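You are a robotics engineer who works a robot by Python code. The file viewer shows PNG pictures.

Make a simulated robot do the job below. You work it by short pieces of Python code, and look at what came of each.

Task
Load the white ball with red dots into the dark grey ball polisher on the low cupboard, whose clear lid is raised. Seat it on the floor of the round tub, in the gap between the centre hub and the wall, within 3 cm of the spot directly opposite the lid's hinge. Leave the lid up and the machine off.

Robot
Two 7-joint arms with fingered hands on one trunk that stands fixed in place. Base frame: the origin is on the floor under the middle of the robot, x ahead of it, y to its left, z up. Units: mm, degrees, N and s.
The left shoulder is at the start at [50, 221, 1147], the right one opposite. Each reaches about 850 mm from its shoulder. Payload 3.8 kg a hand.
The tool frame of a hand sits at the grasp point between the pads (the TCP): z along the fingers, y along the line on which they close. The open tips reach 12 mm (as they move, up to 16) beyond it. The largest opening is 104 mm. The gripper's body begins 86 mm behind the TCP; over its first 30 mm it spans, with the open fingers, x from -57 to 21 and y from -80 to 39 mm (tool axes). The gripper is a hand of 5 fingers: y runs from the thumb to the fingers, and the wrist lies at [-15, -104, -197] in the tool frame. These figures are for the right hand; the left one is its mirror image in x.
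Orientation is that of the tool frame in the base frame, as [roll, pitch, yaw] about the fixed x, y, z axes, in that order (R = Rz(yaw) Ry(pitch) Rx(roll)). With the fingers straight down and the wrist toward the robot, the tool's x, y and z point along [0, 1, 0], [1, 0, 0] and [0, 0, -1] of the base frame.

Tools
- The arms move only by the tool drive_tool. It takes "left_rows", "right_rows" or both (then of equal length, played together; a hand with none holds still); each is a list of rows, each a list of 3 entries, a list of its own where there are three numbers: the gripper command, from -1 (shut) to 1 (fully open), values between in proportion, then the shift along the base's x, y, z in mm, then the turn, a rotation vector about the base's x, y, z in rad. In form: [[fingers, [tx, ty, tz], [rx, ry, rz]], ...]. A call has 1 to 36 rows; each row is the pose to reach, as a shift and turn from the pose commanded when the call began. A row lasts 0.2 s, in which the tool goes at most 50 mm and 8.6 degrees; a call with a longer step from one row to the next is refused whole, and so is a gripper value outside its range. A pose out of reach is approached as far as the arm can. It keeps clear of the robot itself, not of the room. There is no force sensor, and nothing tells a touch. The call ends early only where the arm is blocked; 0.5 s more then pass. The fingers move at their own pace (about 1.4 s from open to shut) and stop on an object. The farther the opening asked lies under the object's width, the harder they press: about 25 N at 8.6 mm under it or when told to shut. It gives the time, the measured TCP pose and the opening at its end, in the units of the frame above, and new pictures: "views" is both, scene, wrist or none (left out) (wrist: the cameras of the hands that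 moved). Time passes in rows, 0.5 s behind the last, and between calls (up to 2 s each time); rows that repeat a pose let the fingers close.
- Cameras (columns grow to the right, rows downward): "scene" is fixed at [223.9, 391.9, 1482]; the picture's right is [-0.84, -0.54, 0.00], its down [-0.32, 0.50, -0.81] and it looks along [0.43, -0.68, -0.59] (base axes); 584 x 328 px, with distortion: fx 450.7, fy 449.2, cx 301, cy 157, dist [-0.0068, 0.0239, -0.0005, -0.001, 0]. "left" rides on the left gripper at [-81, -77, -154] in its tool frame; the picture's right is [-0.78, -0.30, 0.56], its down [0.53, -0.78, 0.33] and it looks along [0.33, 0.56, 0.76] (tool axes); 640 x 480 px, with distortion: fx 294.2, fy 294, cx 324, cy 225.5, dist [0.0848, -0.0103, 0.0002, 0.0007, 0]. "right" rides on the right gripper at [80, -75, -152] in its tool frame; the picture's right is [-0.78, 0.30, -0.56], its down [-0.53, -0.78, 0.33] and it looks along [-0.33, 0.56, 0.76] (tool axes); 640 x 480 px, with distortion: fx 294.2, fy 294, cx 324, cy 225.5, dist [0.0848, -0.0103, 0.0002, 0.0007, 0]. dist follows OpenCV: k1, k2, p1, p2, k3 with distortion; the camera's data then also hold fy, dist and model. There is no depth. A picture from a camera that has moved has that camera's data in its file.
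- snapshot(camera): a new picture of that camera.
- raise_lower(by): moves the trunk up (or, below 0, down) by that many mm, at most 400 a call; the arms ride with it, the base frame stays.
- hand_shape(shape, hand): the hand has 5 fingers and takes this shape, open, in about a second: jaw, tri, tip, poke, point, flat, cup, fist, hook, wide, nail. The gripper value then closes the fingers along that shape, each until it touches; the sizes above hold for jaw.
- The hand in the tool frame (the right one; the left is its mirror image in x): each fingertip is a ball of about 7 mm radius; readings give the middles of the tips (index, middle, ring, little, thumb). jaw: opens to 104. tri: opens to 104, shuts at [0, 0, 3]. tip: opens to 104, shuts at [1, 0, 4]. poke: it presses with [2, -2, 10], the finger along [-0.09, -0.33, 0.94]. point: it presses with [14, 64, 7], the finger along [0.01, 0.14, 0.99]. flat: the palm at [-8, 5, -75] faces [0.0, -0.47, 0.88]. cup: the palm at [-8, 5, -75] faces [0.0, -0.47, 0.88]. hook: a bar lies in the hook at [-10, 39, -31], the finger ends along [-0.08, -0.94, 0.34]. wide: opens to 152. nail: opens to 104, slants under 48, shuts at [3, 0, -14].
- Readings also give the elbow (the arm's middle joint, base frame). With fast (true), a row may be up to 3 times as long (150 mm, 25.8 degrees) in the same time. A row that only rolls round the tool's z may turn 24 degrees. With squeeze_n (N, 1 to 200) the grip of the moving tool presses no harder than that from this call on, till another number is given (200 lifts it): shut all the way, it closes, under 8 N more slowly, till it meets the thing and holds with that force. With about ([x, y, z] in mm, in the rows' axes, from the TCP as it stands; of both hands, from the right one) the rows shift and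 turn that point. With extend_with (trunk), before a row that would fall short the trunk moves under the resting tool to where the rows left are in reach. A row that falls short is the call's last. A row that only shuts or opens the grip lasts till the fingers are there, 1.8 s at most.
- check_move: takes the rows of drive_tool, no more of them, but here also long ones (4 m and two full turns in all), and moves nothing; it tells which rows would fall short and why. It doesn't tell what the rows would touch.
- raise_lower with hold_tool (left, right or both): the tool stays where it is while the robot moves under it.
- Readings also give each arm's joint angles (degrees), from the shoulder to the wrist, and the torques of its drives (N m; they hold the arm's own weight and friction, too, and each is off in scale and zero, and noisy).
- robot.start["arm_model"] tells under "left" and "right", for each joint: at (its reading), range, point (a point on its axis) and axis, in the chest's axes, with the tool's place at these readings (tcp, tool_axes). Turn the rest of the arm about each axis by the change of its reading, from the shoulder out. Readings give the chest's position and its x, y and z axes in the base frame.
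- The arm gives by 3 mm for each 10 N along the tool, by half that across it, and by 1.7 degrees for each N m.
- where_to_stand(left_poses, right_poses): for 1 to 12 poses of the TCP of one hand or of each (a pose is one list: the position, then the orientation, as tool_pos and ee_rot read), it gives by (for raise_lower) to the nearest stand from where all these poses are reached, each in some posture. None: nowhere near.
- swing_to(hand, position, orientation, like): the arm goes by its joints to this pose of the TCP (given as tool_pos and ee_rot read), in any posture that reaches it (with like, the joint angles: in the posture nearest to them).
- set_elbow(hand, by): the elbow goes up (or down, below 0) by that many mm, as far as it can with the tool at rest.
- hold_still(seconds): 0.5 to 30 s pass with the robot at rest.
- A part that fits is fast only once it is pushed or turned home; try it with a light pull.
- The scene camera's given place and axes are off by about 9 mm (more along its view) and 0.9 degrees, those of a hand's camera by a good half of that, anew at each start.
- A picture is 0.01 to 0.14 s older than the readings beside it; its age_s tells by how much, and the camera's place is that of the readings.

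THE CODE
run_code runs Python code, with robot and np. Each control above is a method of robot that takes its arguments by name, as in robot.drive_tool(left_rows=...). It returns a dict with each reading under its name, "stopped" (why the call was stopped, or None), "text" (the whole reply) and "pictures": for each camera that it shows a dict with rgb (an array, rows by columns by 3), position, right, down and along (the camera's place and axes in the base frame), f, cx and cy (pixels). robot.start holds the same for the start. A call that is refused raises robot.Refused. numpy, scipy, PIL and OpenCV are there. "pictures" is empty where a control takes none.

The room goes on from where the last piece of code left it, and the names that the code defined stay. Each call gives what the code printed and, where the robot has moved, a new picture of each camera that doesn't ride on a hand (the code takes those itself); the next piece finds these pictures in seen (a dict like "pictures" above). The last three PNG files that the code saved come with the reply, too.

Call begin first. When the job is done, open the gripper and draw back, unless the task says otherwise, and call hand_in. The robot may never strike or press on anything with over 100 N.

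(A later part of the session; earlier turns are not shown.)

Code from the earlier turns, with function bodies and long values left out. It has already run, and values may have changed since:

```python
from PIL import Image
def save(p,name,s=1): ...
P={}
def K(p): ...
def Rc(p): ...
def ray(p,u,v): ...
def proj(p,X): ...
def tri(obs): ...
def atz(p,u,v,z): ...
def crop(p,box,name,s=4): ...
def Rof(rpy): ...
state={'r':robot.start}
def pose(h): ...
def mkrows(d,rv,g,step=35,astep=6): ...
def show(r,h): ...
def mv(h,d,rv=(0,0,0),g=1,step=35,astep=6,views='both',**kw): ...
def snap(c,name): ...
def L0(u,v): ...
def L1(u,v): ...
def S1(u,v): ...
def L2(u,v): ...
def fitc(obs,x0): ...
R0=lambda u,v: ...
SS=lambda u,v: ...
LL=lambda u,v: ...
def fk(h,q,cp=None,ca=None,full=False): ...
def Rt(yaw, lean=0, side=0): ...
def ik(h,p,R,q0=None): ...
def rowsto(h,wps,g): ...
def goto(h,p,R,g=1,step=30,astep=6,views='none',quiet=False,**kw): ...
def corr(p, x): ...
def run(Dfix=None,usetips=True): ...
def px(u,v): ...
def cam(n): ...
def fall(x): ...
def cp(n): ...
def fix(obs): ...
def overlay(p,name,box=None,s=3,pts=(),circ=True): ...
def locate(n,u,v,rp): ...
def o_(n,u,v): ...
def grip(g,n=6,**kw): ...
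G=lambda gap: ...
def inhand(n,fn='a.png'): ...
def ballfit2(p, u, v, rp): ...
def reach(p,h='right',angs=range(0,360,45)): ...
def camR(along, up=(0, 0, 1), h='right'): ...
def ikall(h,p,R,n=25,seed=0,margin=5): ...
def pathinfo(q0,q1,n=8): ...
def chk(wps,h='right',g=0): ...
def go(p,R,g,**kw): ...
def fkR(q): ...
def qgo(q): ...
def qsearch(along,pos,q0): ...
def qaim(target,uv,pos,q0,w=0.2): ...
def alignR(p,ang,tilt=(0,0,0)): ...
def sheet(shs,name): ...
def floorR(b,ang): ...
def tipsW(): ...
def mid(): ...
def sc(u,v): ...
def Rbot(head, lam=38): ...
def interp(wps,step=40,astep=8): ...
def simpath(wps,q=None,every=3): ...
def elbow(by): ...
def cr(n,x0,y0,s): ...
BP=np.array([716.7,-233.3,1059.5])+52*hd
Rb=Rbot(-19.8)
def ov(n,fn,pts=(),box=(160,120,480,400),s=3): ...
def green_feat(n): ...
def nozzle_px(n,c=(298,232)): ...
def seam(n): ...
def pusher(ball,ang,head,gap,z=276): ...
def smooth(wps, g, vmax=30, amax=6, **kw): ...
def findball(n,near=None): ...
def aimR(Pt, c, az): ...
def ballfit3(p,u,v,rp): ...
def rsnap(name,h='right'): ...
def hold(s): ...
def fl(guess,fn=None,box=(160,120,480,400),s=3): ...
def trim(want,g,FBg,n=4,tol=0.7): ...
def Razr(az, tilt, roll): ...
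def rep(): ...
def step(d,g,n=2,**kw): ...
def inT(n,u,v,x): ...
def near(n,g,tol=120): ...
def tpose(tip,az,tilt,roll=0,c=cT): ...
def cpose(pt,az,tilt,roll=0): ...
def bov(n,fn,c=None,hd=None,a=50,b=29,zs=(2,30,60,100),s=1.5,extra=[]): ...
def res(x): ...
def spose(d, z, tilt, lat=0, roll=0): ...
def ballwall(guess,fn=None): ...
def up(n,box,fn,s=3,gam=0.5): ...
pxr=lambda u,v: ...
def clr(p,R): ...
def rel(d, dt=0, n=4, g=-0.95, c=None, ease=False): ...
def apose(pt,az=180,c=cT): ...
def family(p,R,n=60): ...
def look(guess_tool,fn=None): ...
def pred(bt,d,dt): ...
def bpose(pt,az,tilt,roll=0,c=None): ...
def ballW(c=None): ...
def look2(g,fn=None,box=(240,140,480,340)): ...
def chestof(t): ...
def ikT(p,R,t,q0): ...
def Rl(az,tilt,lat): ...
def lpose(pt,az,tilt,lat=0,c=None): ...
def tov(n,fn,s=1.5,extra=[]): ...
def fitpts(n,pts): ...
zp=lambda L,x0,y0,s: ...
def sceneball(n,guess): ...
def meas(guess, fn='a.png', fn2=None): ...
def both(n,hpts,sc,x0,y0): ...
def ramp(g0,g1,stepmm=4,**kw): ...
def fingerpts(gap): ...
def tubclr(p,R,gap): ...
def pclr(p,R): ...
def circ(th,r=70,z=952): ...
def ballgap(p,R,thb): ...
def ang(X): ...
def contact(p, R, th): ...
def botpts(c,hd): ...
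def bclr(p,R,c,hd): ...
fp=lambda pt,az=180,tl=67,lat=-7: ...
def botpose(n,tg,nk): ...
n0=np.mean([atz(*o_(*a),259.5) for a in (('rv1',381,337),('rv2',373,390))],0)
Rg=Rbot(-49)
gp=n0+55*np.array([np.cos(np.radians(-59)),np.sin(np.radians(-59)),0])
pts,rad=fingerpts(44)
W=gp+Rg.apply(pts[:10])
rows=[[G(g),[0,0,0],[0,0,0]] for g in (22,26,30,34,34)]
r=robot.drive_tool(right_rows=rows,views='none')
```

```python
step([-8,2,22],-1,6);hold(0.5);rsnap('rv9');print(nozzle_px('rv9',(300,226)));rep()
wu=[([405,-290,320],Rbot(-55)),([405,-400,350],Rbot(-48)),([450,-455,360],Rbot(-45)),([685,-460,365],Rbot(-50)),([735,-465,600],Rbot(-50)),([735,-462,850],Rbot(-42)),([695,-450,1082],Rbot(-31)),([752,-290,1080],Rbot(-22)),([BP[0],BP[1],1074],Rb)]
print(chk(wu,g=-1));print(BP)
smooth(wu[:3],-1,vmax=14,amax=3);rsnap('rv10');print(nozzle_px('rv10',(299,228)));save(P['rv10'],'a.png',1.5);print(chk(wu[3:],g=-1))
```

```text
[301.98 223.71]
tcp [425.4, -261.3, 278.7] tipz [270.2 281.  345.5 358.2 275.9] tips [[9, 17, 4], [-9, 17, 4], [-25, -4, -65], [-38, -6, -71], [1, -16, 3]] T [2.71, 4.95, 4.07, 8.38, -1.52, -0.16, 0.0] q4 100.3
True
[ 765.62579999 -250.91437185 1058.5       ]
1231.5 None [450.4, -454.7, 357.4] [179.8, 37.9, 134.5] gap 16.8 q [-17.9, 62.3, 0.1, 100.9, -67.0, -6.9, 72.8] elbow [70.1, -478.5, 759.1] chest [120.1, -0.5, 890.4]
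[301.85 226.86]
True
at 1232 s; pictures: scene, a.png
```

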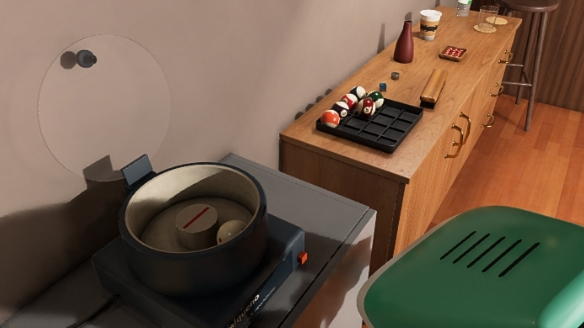

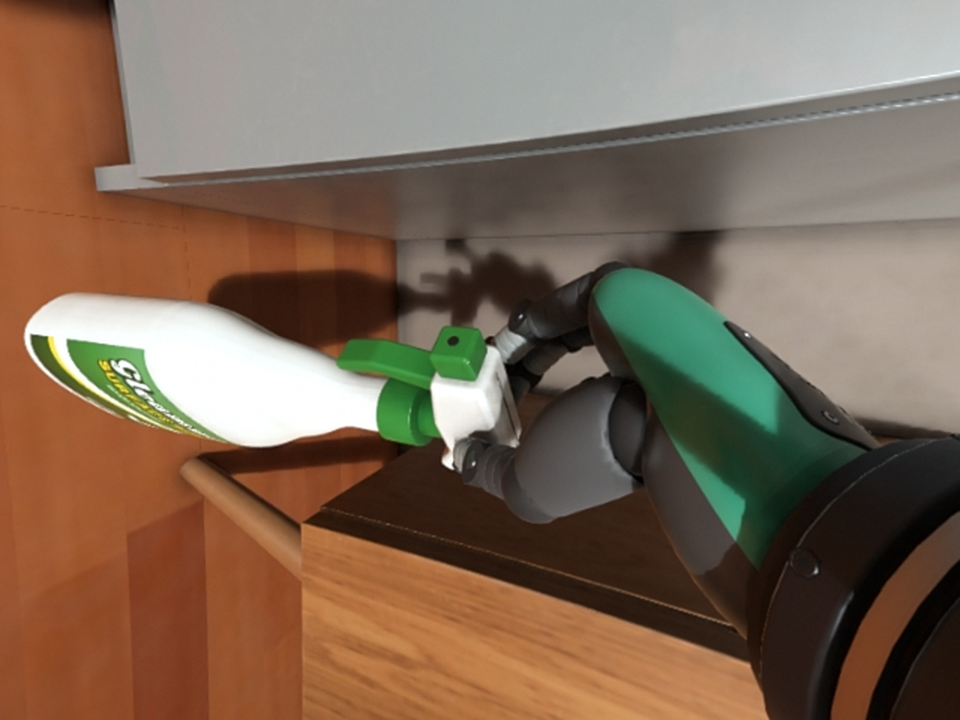

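```python
smooth([wu[3]],-1,vmax=18,amax=3);rsnap('rv11');print(nozzle_px('rv11',(301,228)),chk(wu[4:],g=-1))
smooth([wu[4]],-1,vmax=18,amax=3);rsnap('rv12');print(nozzle_px('rv12',(301,228)));ok=chk(wu[5:],g=-1);print(ok);save(P['rv12'],'a.png',1.5)
```

```text
1236.0 None [685.7, -461.3, 367.1] [-179.8, 38.0, 130.4] gap 16.9 q [73.7, 57.5, -81.0, 64.2, -3.8, -5.6, 35.8] elbow [280.0, -450.4, 739.7] chest [120.4, -0.5, 890.4]
[296.62 229.94] True
1239.8 None [735.3, -464.6, 600.7] [179.8, 37.9, 129.6] gap 17.5 q [136.9, 69.0, -128.0, 85.2, 69.0, -19.5, -16.9] elbow [280.0, -487.3, 886.1] chest [120.6, 0.6, 889.0]
[298.06 224.97]
True
at 1240 s; pictures: scene, a.png
```

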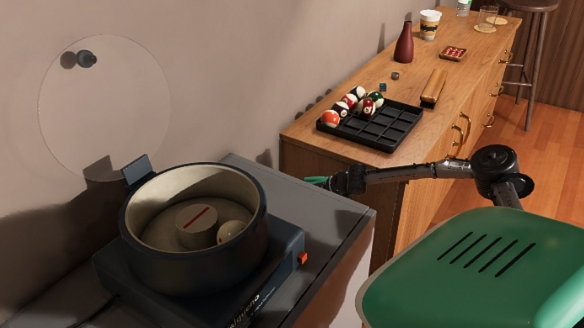

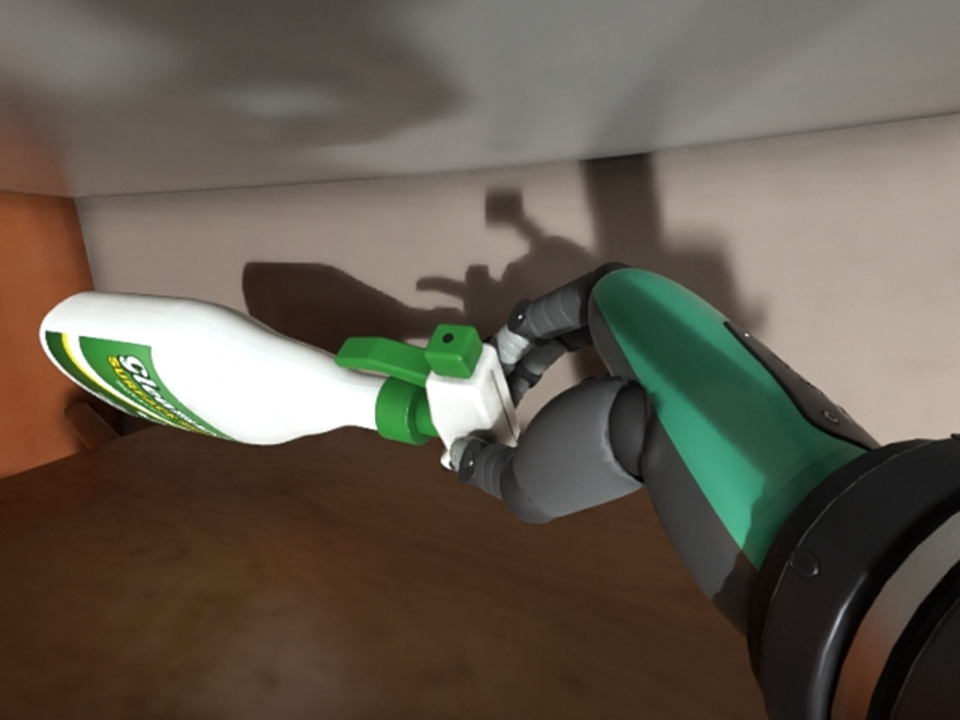

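```python
smooth([wu[5]],-1,vmax=18,amax=3);rsnap('rv13');print(nozzle_px('rv13',(298,226)));assert chk(wu[6:],g=-1)
smooth([wu[6]],-1,vmax=18,amax=3);rsnap('rv14');print(nozzle_px('rv14',(298,226)));print(chk(wu[7:]+[(BP+[0,0,-4],Rb)],g=-1));save(P['rv14'],'a.png',1.5);rep()
```

```text
1244.4 None [733.0, -462.1, 848.6] [-179.8, 38.2, 138.4] gap 16.5 q [149.1, 70.9, -102.6, 80.2, 96.4, -54.4, -52.4] elbow [265.7, -486.8, 922.7] chest [119.0, -0.5, 890.7]
[294.8  228.01]
1248.4 None [695.7, -449.7, 1083.8] [179.7, 37.8, 148.5] gap 16.5 q [160.1, 45.0, -77.1, 37.7, 96.1, -89.9, -73.1] elbow [322.6, -407.2, 1016.1] chest [119.9, -0.9, 889.5]
[295.73 225.  ]
True
tcp [695.7, -449.7, 1083.8] tipz [1073.7 1086.3 1150.7 1163.3 1079.6] tips [[11, 16, 4], [-7, 16, 2], [-25, -4, -65], [-38, -6, -71], [2, -17, 4]] T [16.36, -5.89, 6.29, 2.59, 0.56, 2.0, -0.02] q4 37.7
at 1248 s; pictures: scene, a.png
```

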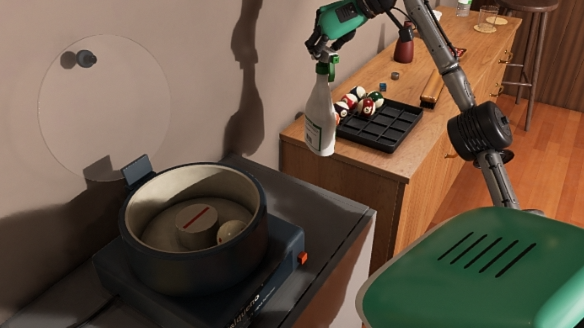

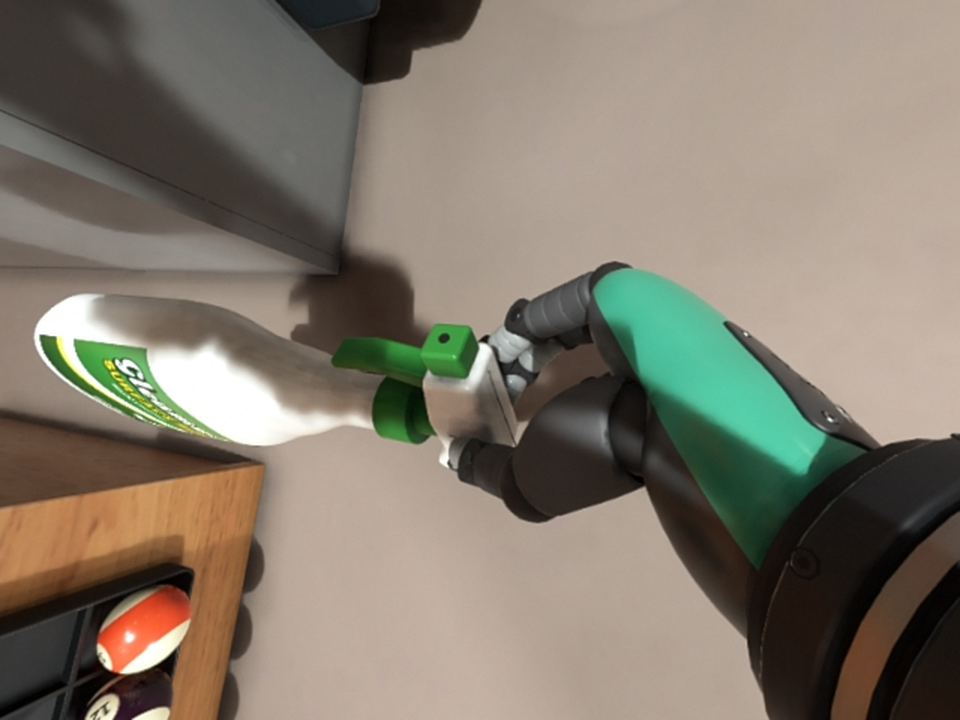

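```python
smooth([wu[7],([768,-252,1075],Rb)],-1,vmax=12,amax=3);hold(2);rep();rsnap('rv15');print(nozzle_px('rv15',(295,226)))
t0=state['r']['right_joint torques'][5]
for i in range(8):
    r=step([0,0,-3],-1,n=2)
    print(r['right_tool_pos'],r['right_joint torques'],r['right_finger_gap'])
    if r['right_joint torques'][5]<1.05 or r['stopped']: break
r=hold(0.5);rep();rsnap('rv16');save(P['rv16'],'a.png',1.5)
```

```text
1253.0 None [768.7, -251.7, 1073.7] [-179.9, 38.1, 160.4] gap 16.6 q [152.9, 25.9, -70.7, 34.3, 95.7, -83.8, -68.6] elbow [379.6, -318.1, 1024.1] chest [119.9, -0.7, 889.6]
tcp [768.7, -252.0, 1073.5] tipz [1065.  1076.  1140.3 1152.9 1070.5] tips [[9, 16, 4], [-7, 16, 2], [-25, -4, -65], [-38, -6, -71], [1, -17, 3]] T [20.34, -1.48, 6.38, 1.98, 0.39, 1.99, -0.03] q4 34.3
[295.85 225.92]
[768.9, -251.5, 1070.7] [20.96, -2.03, 6.46, 1.24, 0.4, 1.97, -0.08] 16.7
[769.2, -252.6, 1066.4] [21.3, -1.06, 7.11, 1.66, 0.26, 1.93, -0.01] 16.7
[769.8, -252.9, 1065.0] [20.02, -1.36, 7.06, 1.85, 0.4, 2.04, -0.09] 16.6
[769.1, -251.3, 1061.2] [20.32, -1.02, 7.15, 1.58, 0.24, 2.09, -0.03] 16.6
[769.4, -251.8, 1059.6] [20.29, -1.17, 7.76, 1.67, 0.31, 2.06, -0.03] 16.6
[770.0, -251.9, 1057.7] [18.48, -2.1, 6.67, 1.02, 0.25, 1.41, -0.02] 16.6
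[768.9, -250.7, 1056.4] [13.2, -1.28, 4.23, 1.16, 0.18, 0.01, 0.15] 16.7
tcp [769.3, -250.5, 1056.3] tipz [1047.7 1060.3 1123.  1135.7 1055.1] tips [[9, 16, 4], [-9, 16, 2], [-25, -4, -65], [-38, -6, -71], [-1, -17, 2]] T [13.87, -2.0, 3.98, 0.86, 0.21, -0.05, 0.15] q4 43.7
at 1261 s; pictures: scene, a.png
```

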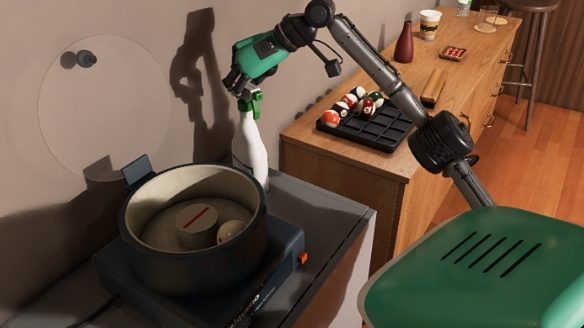

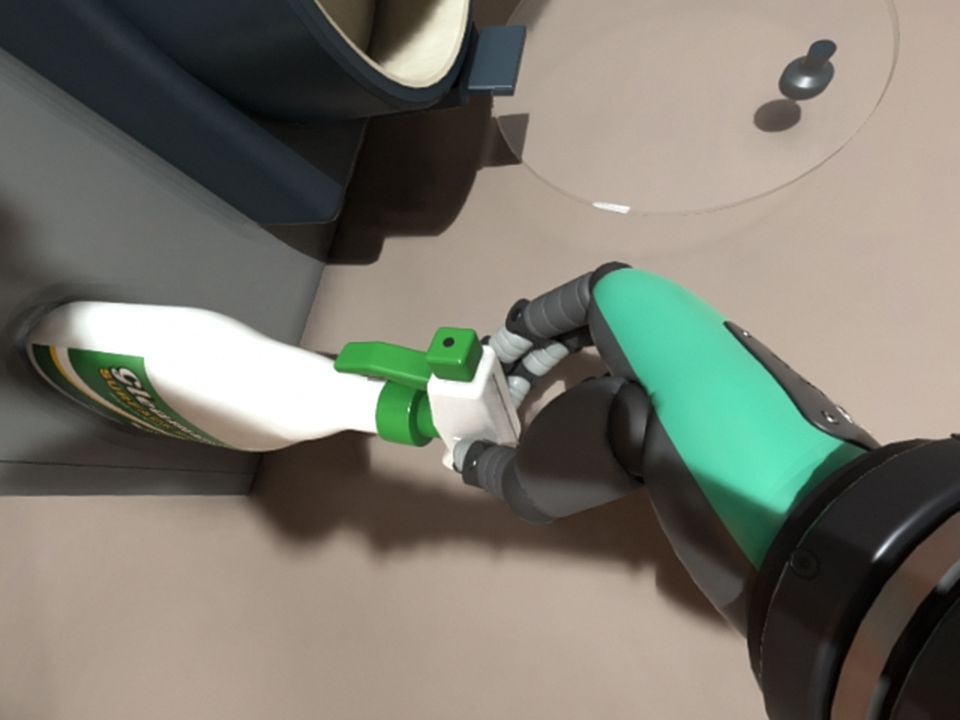

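```python
r=step([-2,0.7,2.5],-1,3);print(r['right_joint torques'])
rows=[[G(g),[0,0,0],[0,0,0]] for g in (18,18,22,22,26,26,30,30,36,36,44,54,66,66)]
r=robot.drive_tool(right_rows=rows,views='none');state['r']=r;hold(1.5);rep()
rsnap('rv17');save(P['rv17'],'a.png',1.5)
tp,tR=pose('right');z=tR.apply([0,0,1])
smooth([(tp-z*65,tR)],G(66),vmax=12);hold(0.5);rsnap('rv18');save(P['rv18'],'b.png',1.5)
smooth([([675,-300,1115],Rbot(-22))],G(66),vmax=15);hold(0.5);rsnap('rv19');save(P['rv19'],'c.png',1.5)
```

```text
[16.56, -1.21, 5.78, 1.22, 0.18, 0.87, 0.09]
tcp [766.3, -250.8, 1053.6] tipz [1045.2 1056.1 1112.8 1125.4 1052.2] tips [[8, 40, 4], [-9, 39, 4], [-26, -8, -55], [-37, -8, -62], [-1, -41, 3]] T [15.51, -1.28, 5.13, 0.76, 0.11, 0.84, 0.08] q4 44.4
1270.3 None [727.9, -235.9, 1106.9] [-179.9, 38.1, 160.3] gap 64.4 q [156.5, 29.3, -71.7, 43.2, 97.1, -86.6, -61.5] elbow [365.4, -340.0, 1032.2] chest [119.1, -0.7, 888.6]
1272.8 None [675.7, -302.3, 1114.6] [179.8, 38.1, 158.2] gap 64.4 q [157.4, 41.8, -68.6, 55.6, 97.0, -91.9, -58.6] elbow [335.9, -398.8, 1015.9] chest [119.1, -0.7, 888.5]
at 1273 s; pictures: scene, a.png, b.png, c.png
```

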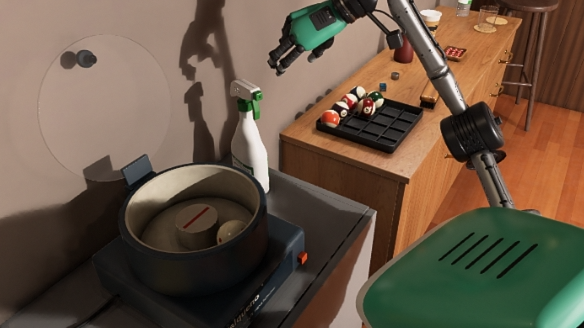

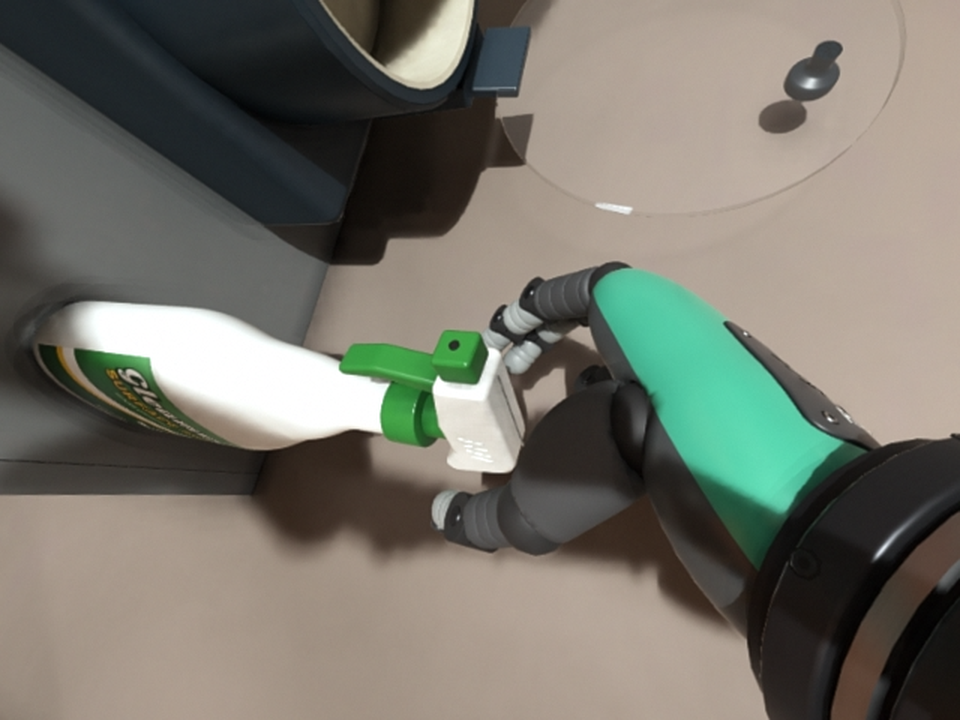

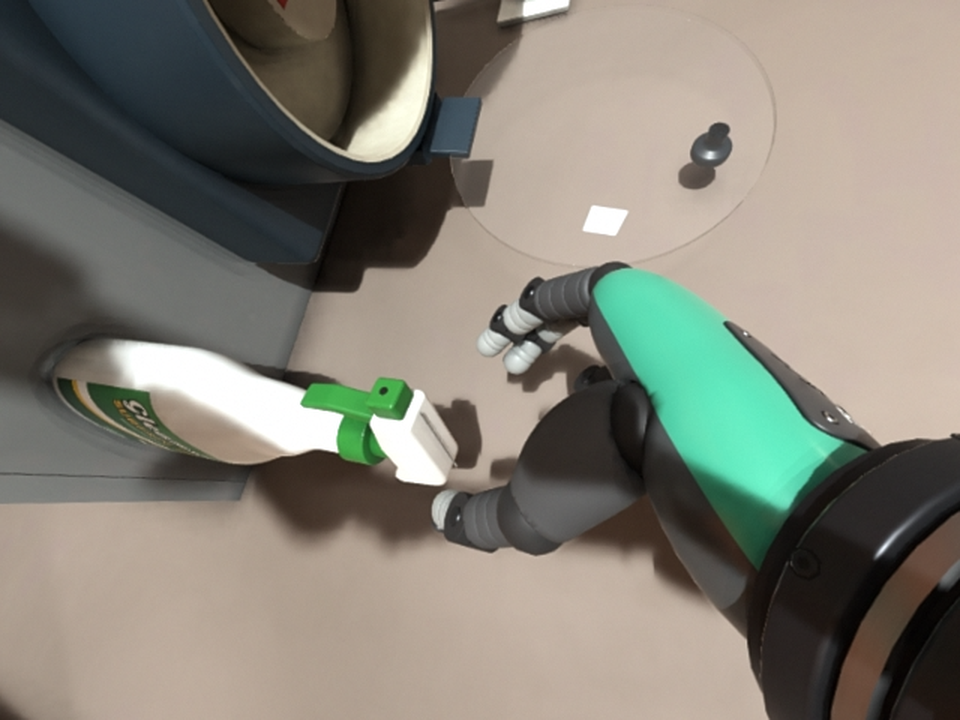

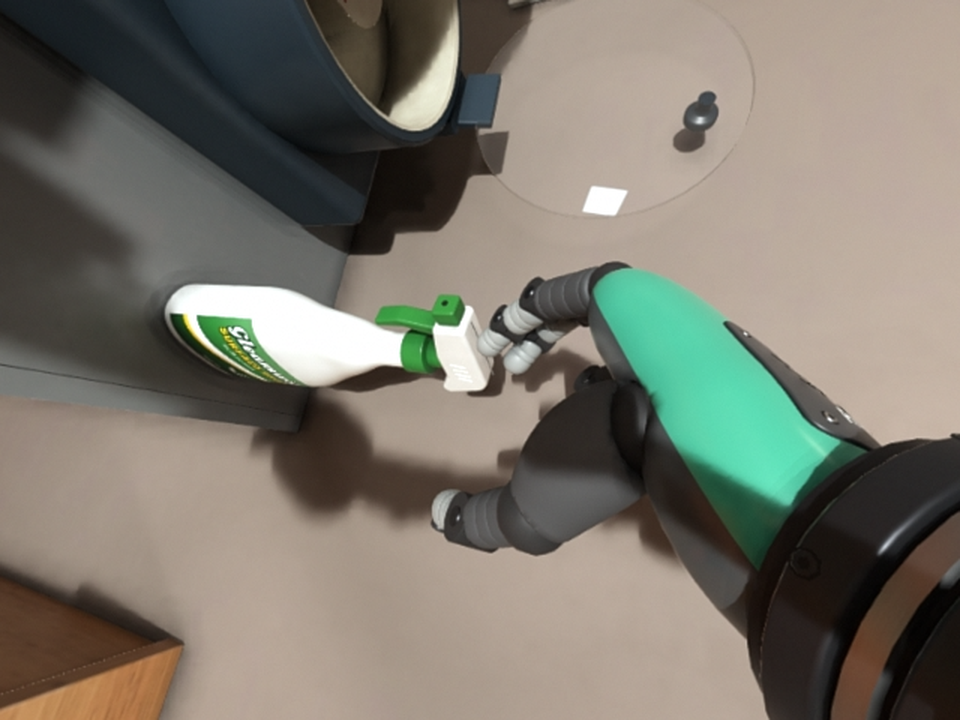

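```python
N=tri([o_('rv17',454,345),o_('rv18',383,390),o_('rv19',445,304)]);Bk=tri([o_('rv18',455,466),o_('rv19',492,372)]);d_=Bk[0]-N[0]
print(N,'moved',(N[0]-[716.7,-233.3,1059.3]).round(1),'heading',np.degrees(np.arctan2(d_[1],d_[0])))
smooth([([600,-340,1100],Rbot(-25))],1,vmax=15)
r=robot.raise_lower(by=200,hold_tool='right');state['r']=r;print(r['stopped'],r['right_tool_pos'],r['left_tool_pos'])
smooth([([470,-380,1080],Rbot(-25))],1,vmax=15);hold(2)
snap('scene','sfin');A=np.asarray(robot.start['pictures']['scene']['rgb']).astype(np.uint8);B_=np.asarray(P['sfin']['rgb']).astype(np.uint8)
Image.fromarray(np.vstack([A,B_])).resize((1168,1312),Image.LANCZOS).save('a.png')
Image.fromarray(B_).crop((100,130,320,300)).resize((880,680),Image.LANCZOS).save('b.png');print(state['r']['right_finger_gap'],state['r']['left_finger_gap'])
```

```text
(array([ 712.47073259, -236.65678793, 1060.36633475]), [0.9, 0.4, 1.1]) moved [-4.2 -3.4  1.1] heading -22.9369709193824
1275.5 None [601.2, -338.8, 1100.1] [179.8, 38.1, 154.7] gap 97.8 q [156.2, 57.1, -64.5, 76.4, 98.5, -96.2, -49.4] elbow [292.5, -449.9, 984.0] chest [119.2, -0.7, 888.5]
None [601.0, -338.6, 1097.8] [499.2, 360.5, 1133.7]
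1282.0 None [469.7, -383.0, 1082.1] [179.8, 38.1, 154.7] gap 97.8 q [114.9, 100.6, -79.9, 120.3, 104.1, -61.6, -56.6] elbow [36.4, -512.0, 1116.6] chest [20.4, 0.6, 1122.9]
97.8 103.7
at 1284 s; pictures: scene, a.png, b.png
```

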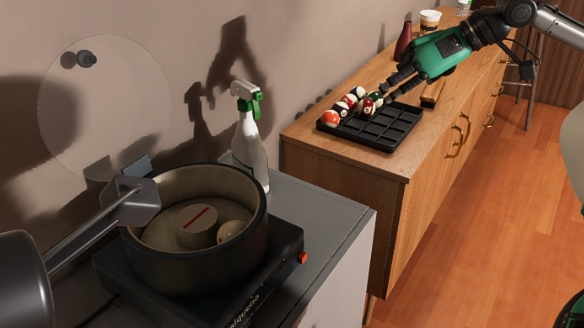

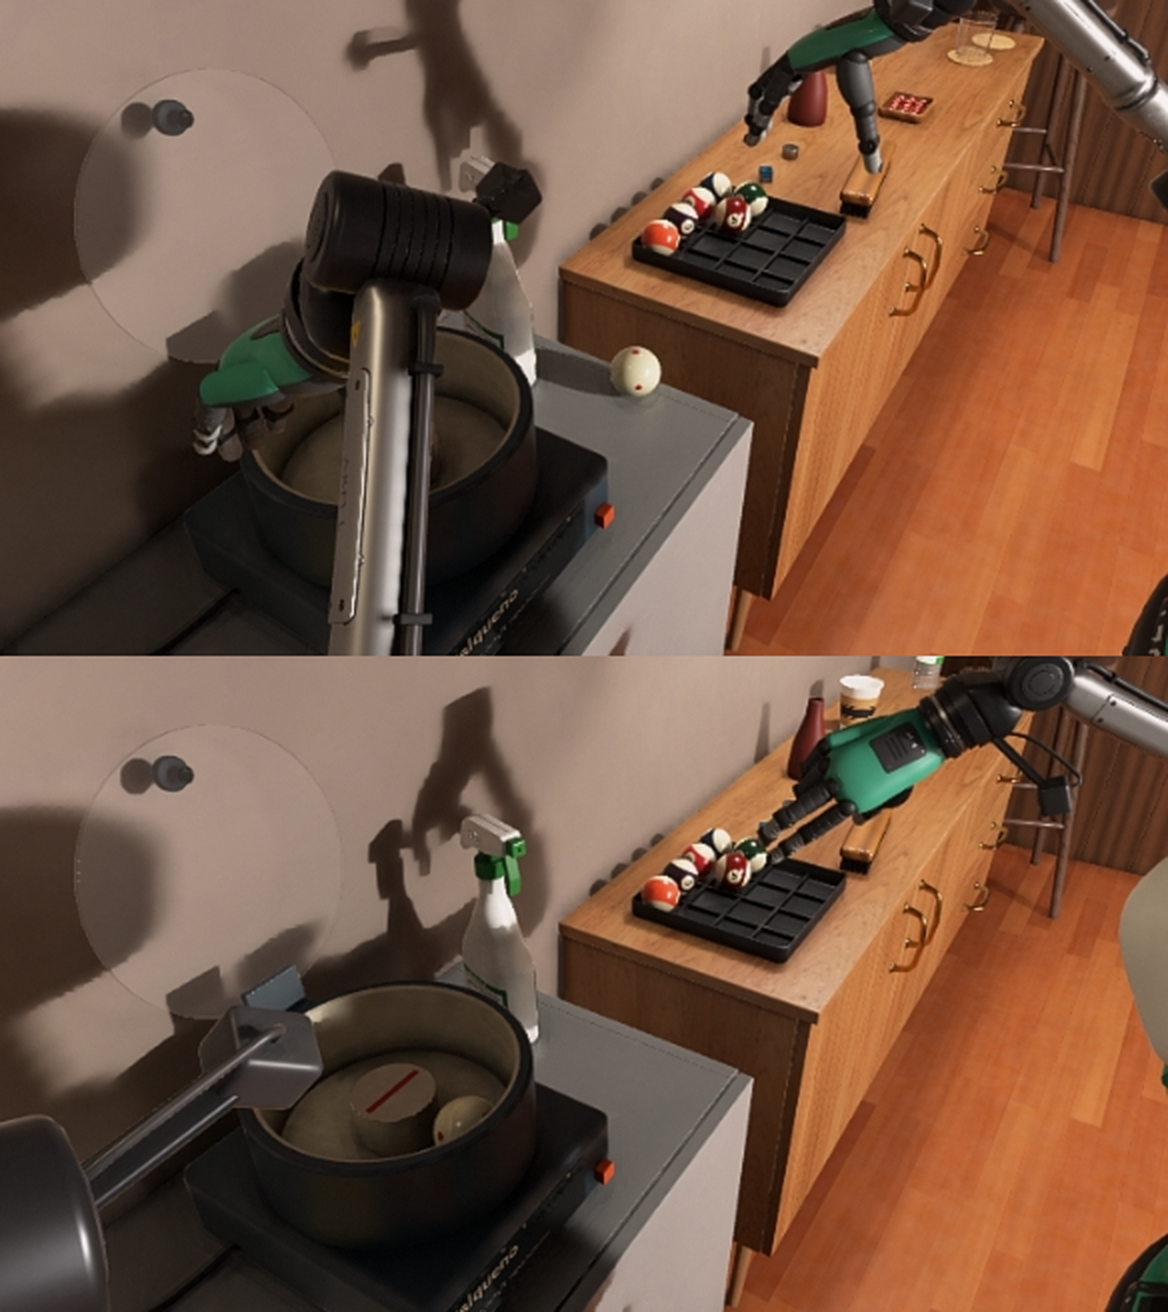

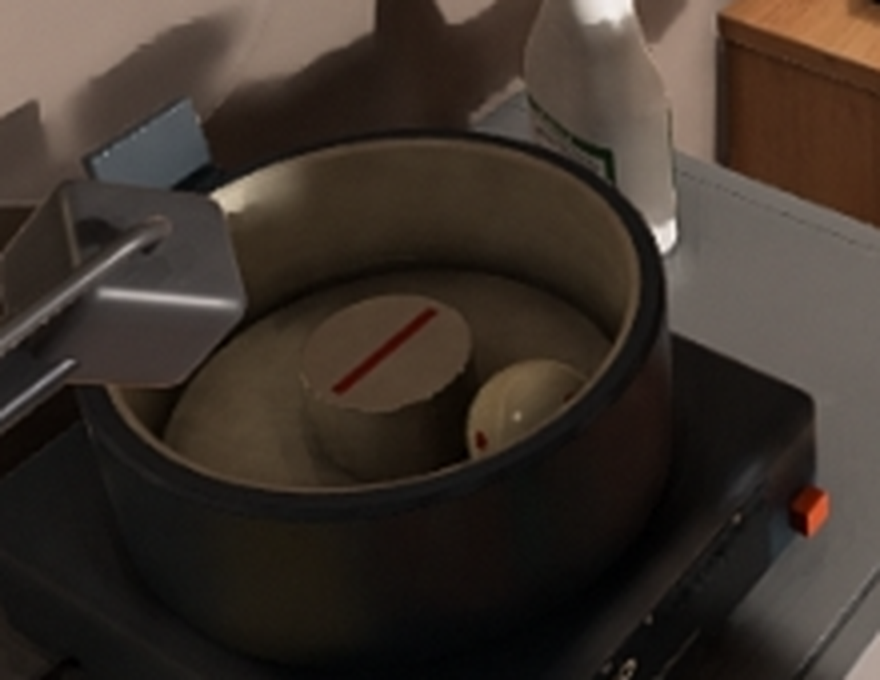

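Request:
hand_in()

```text
Handed in.
```

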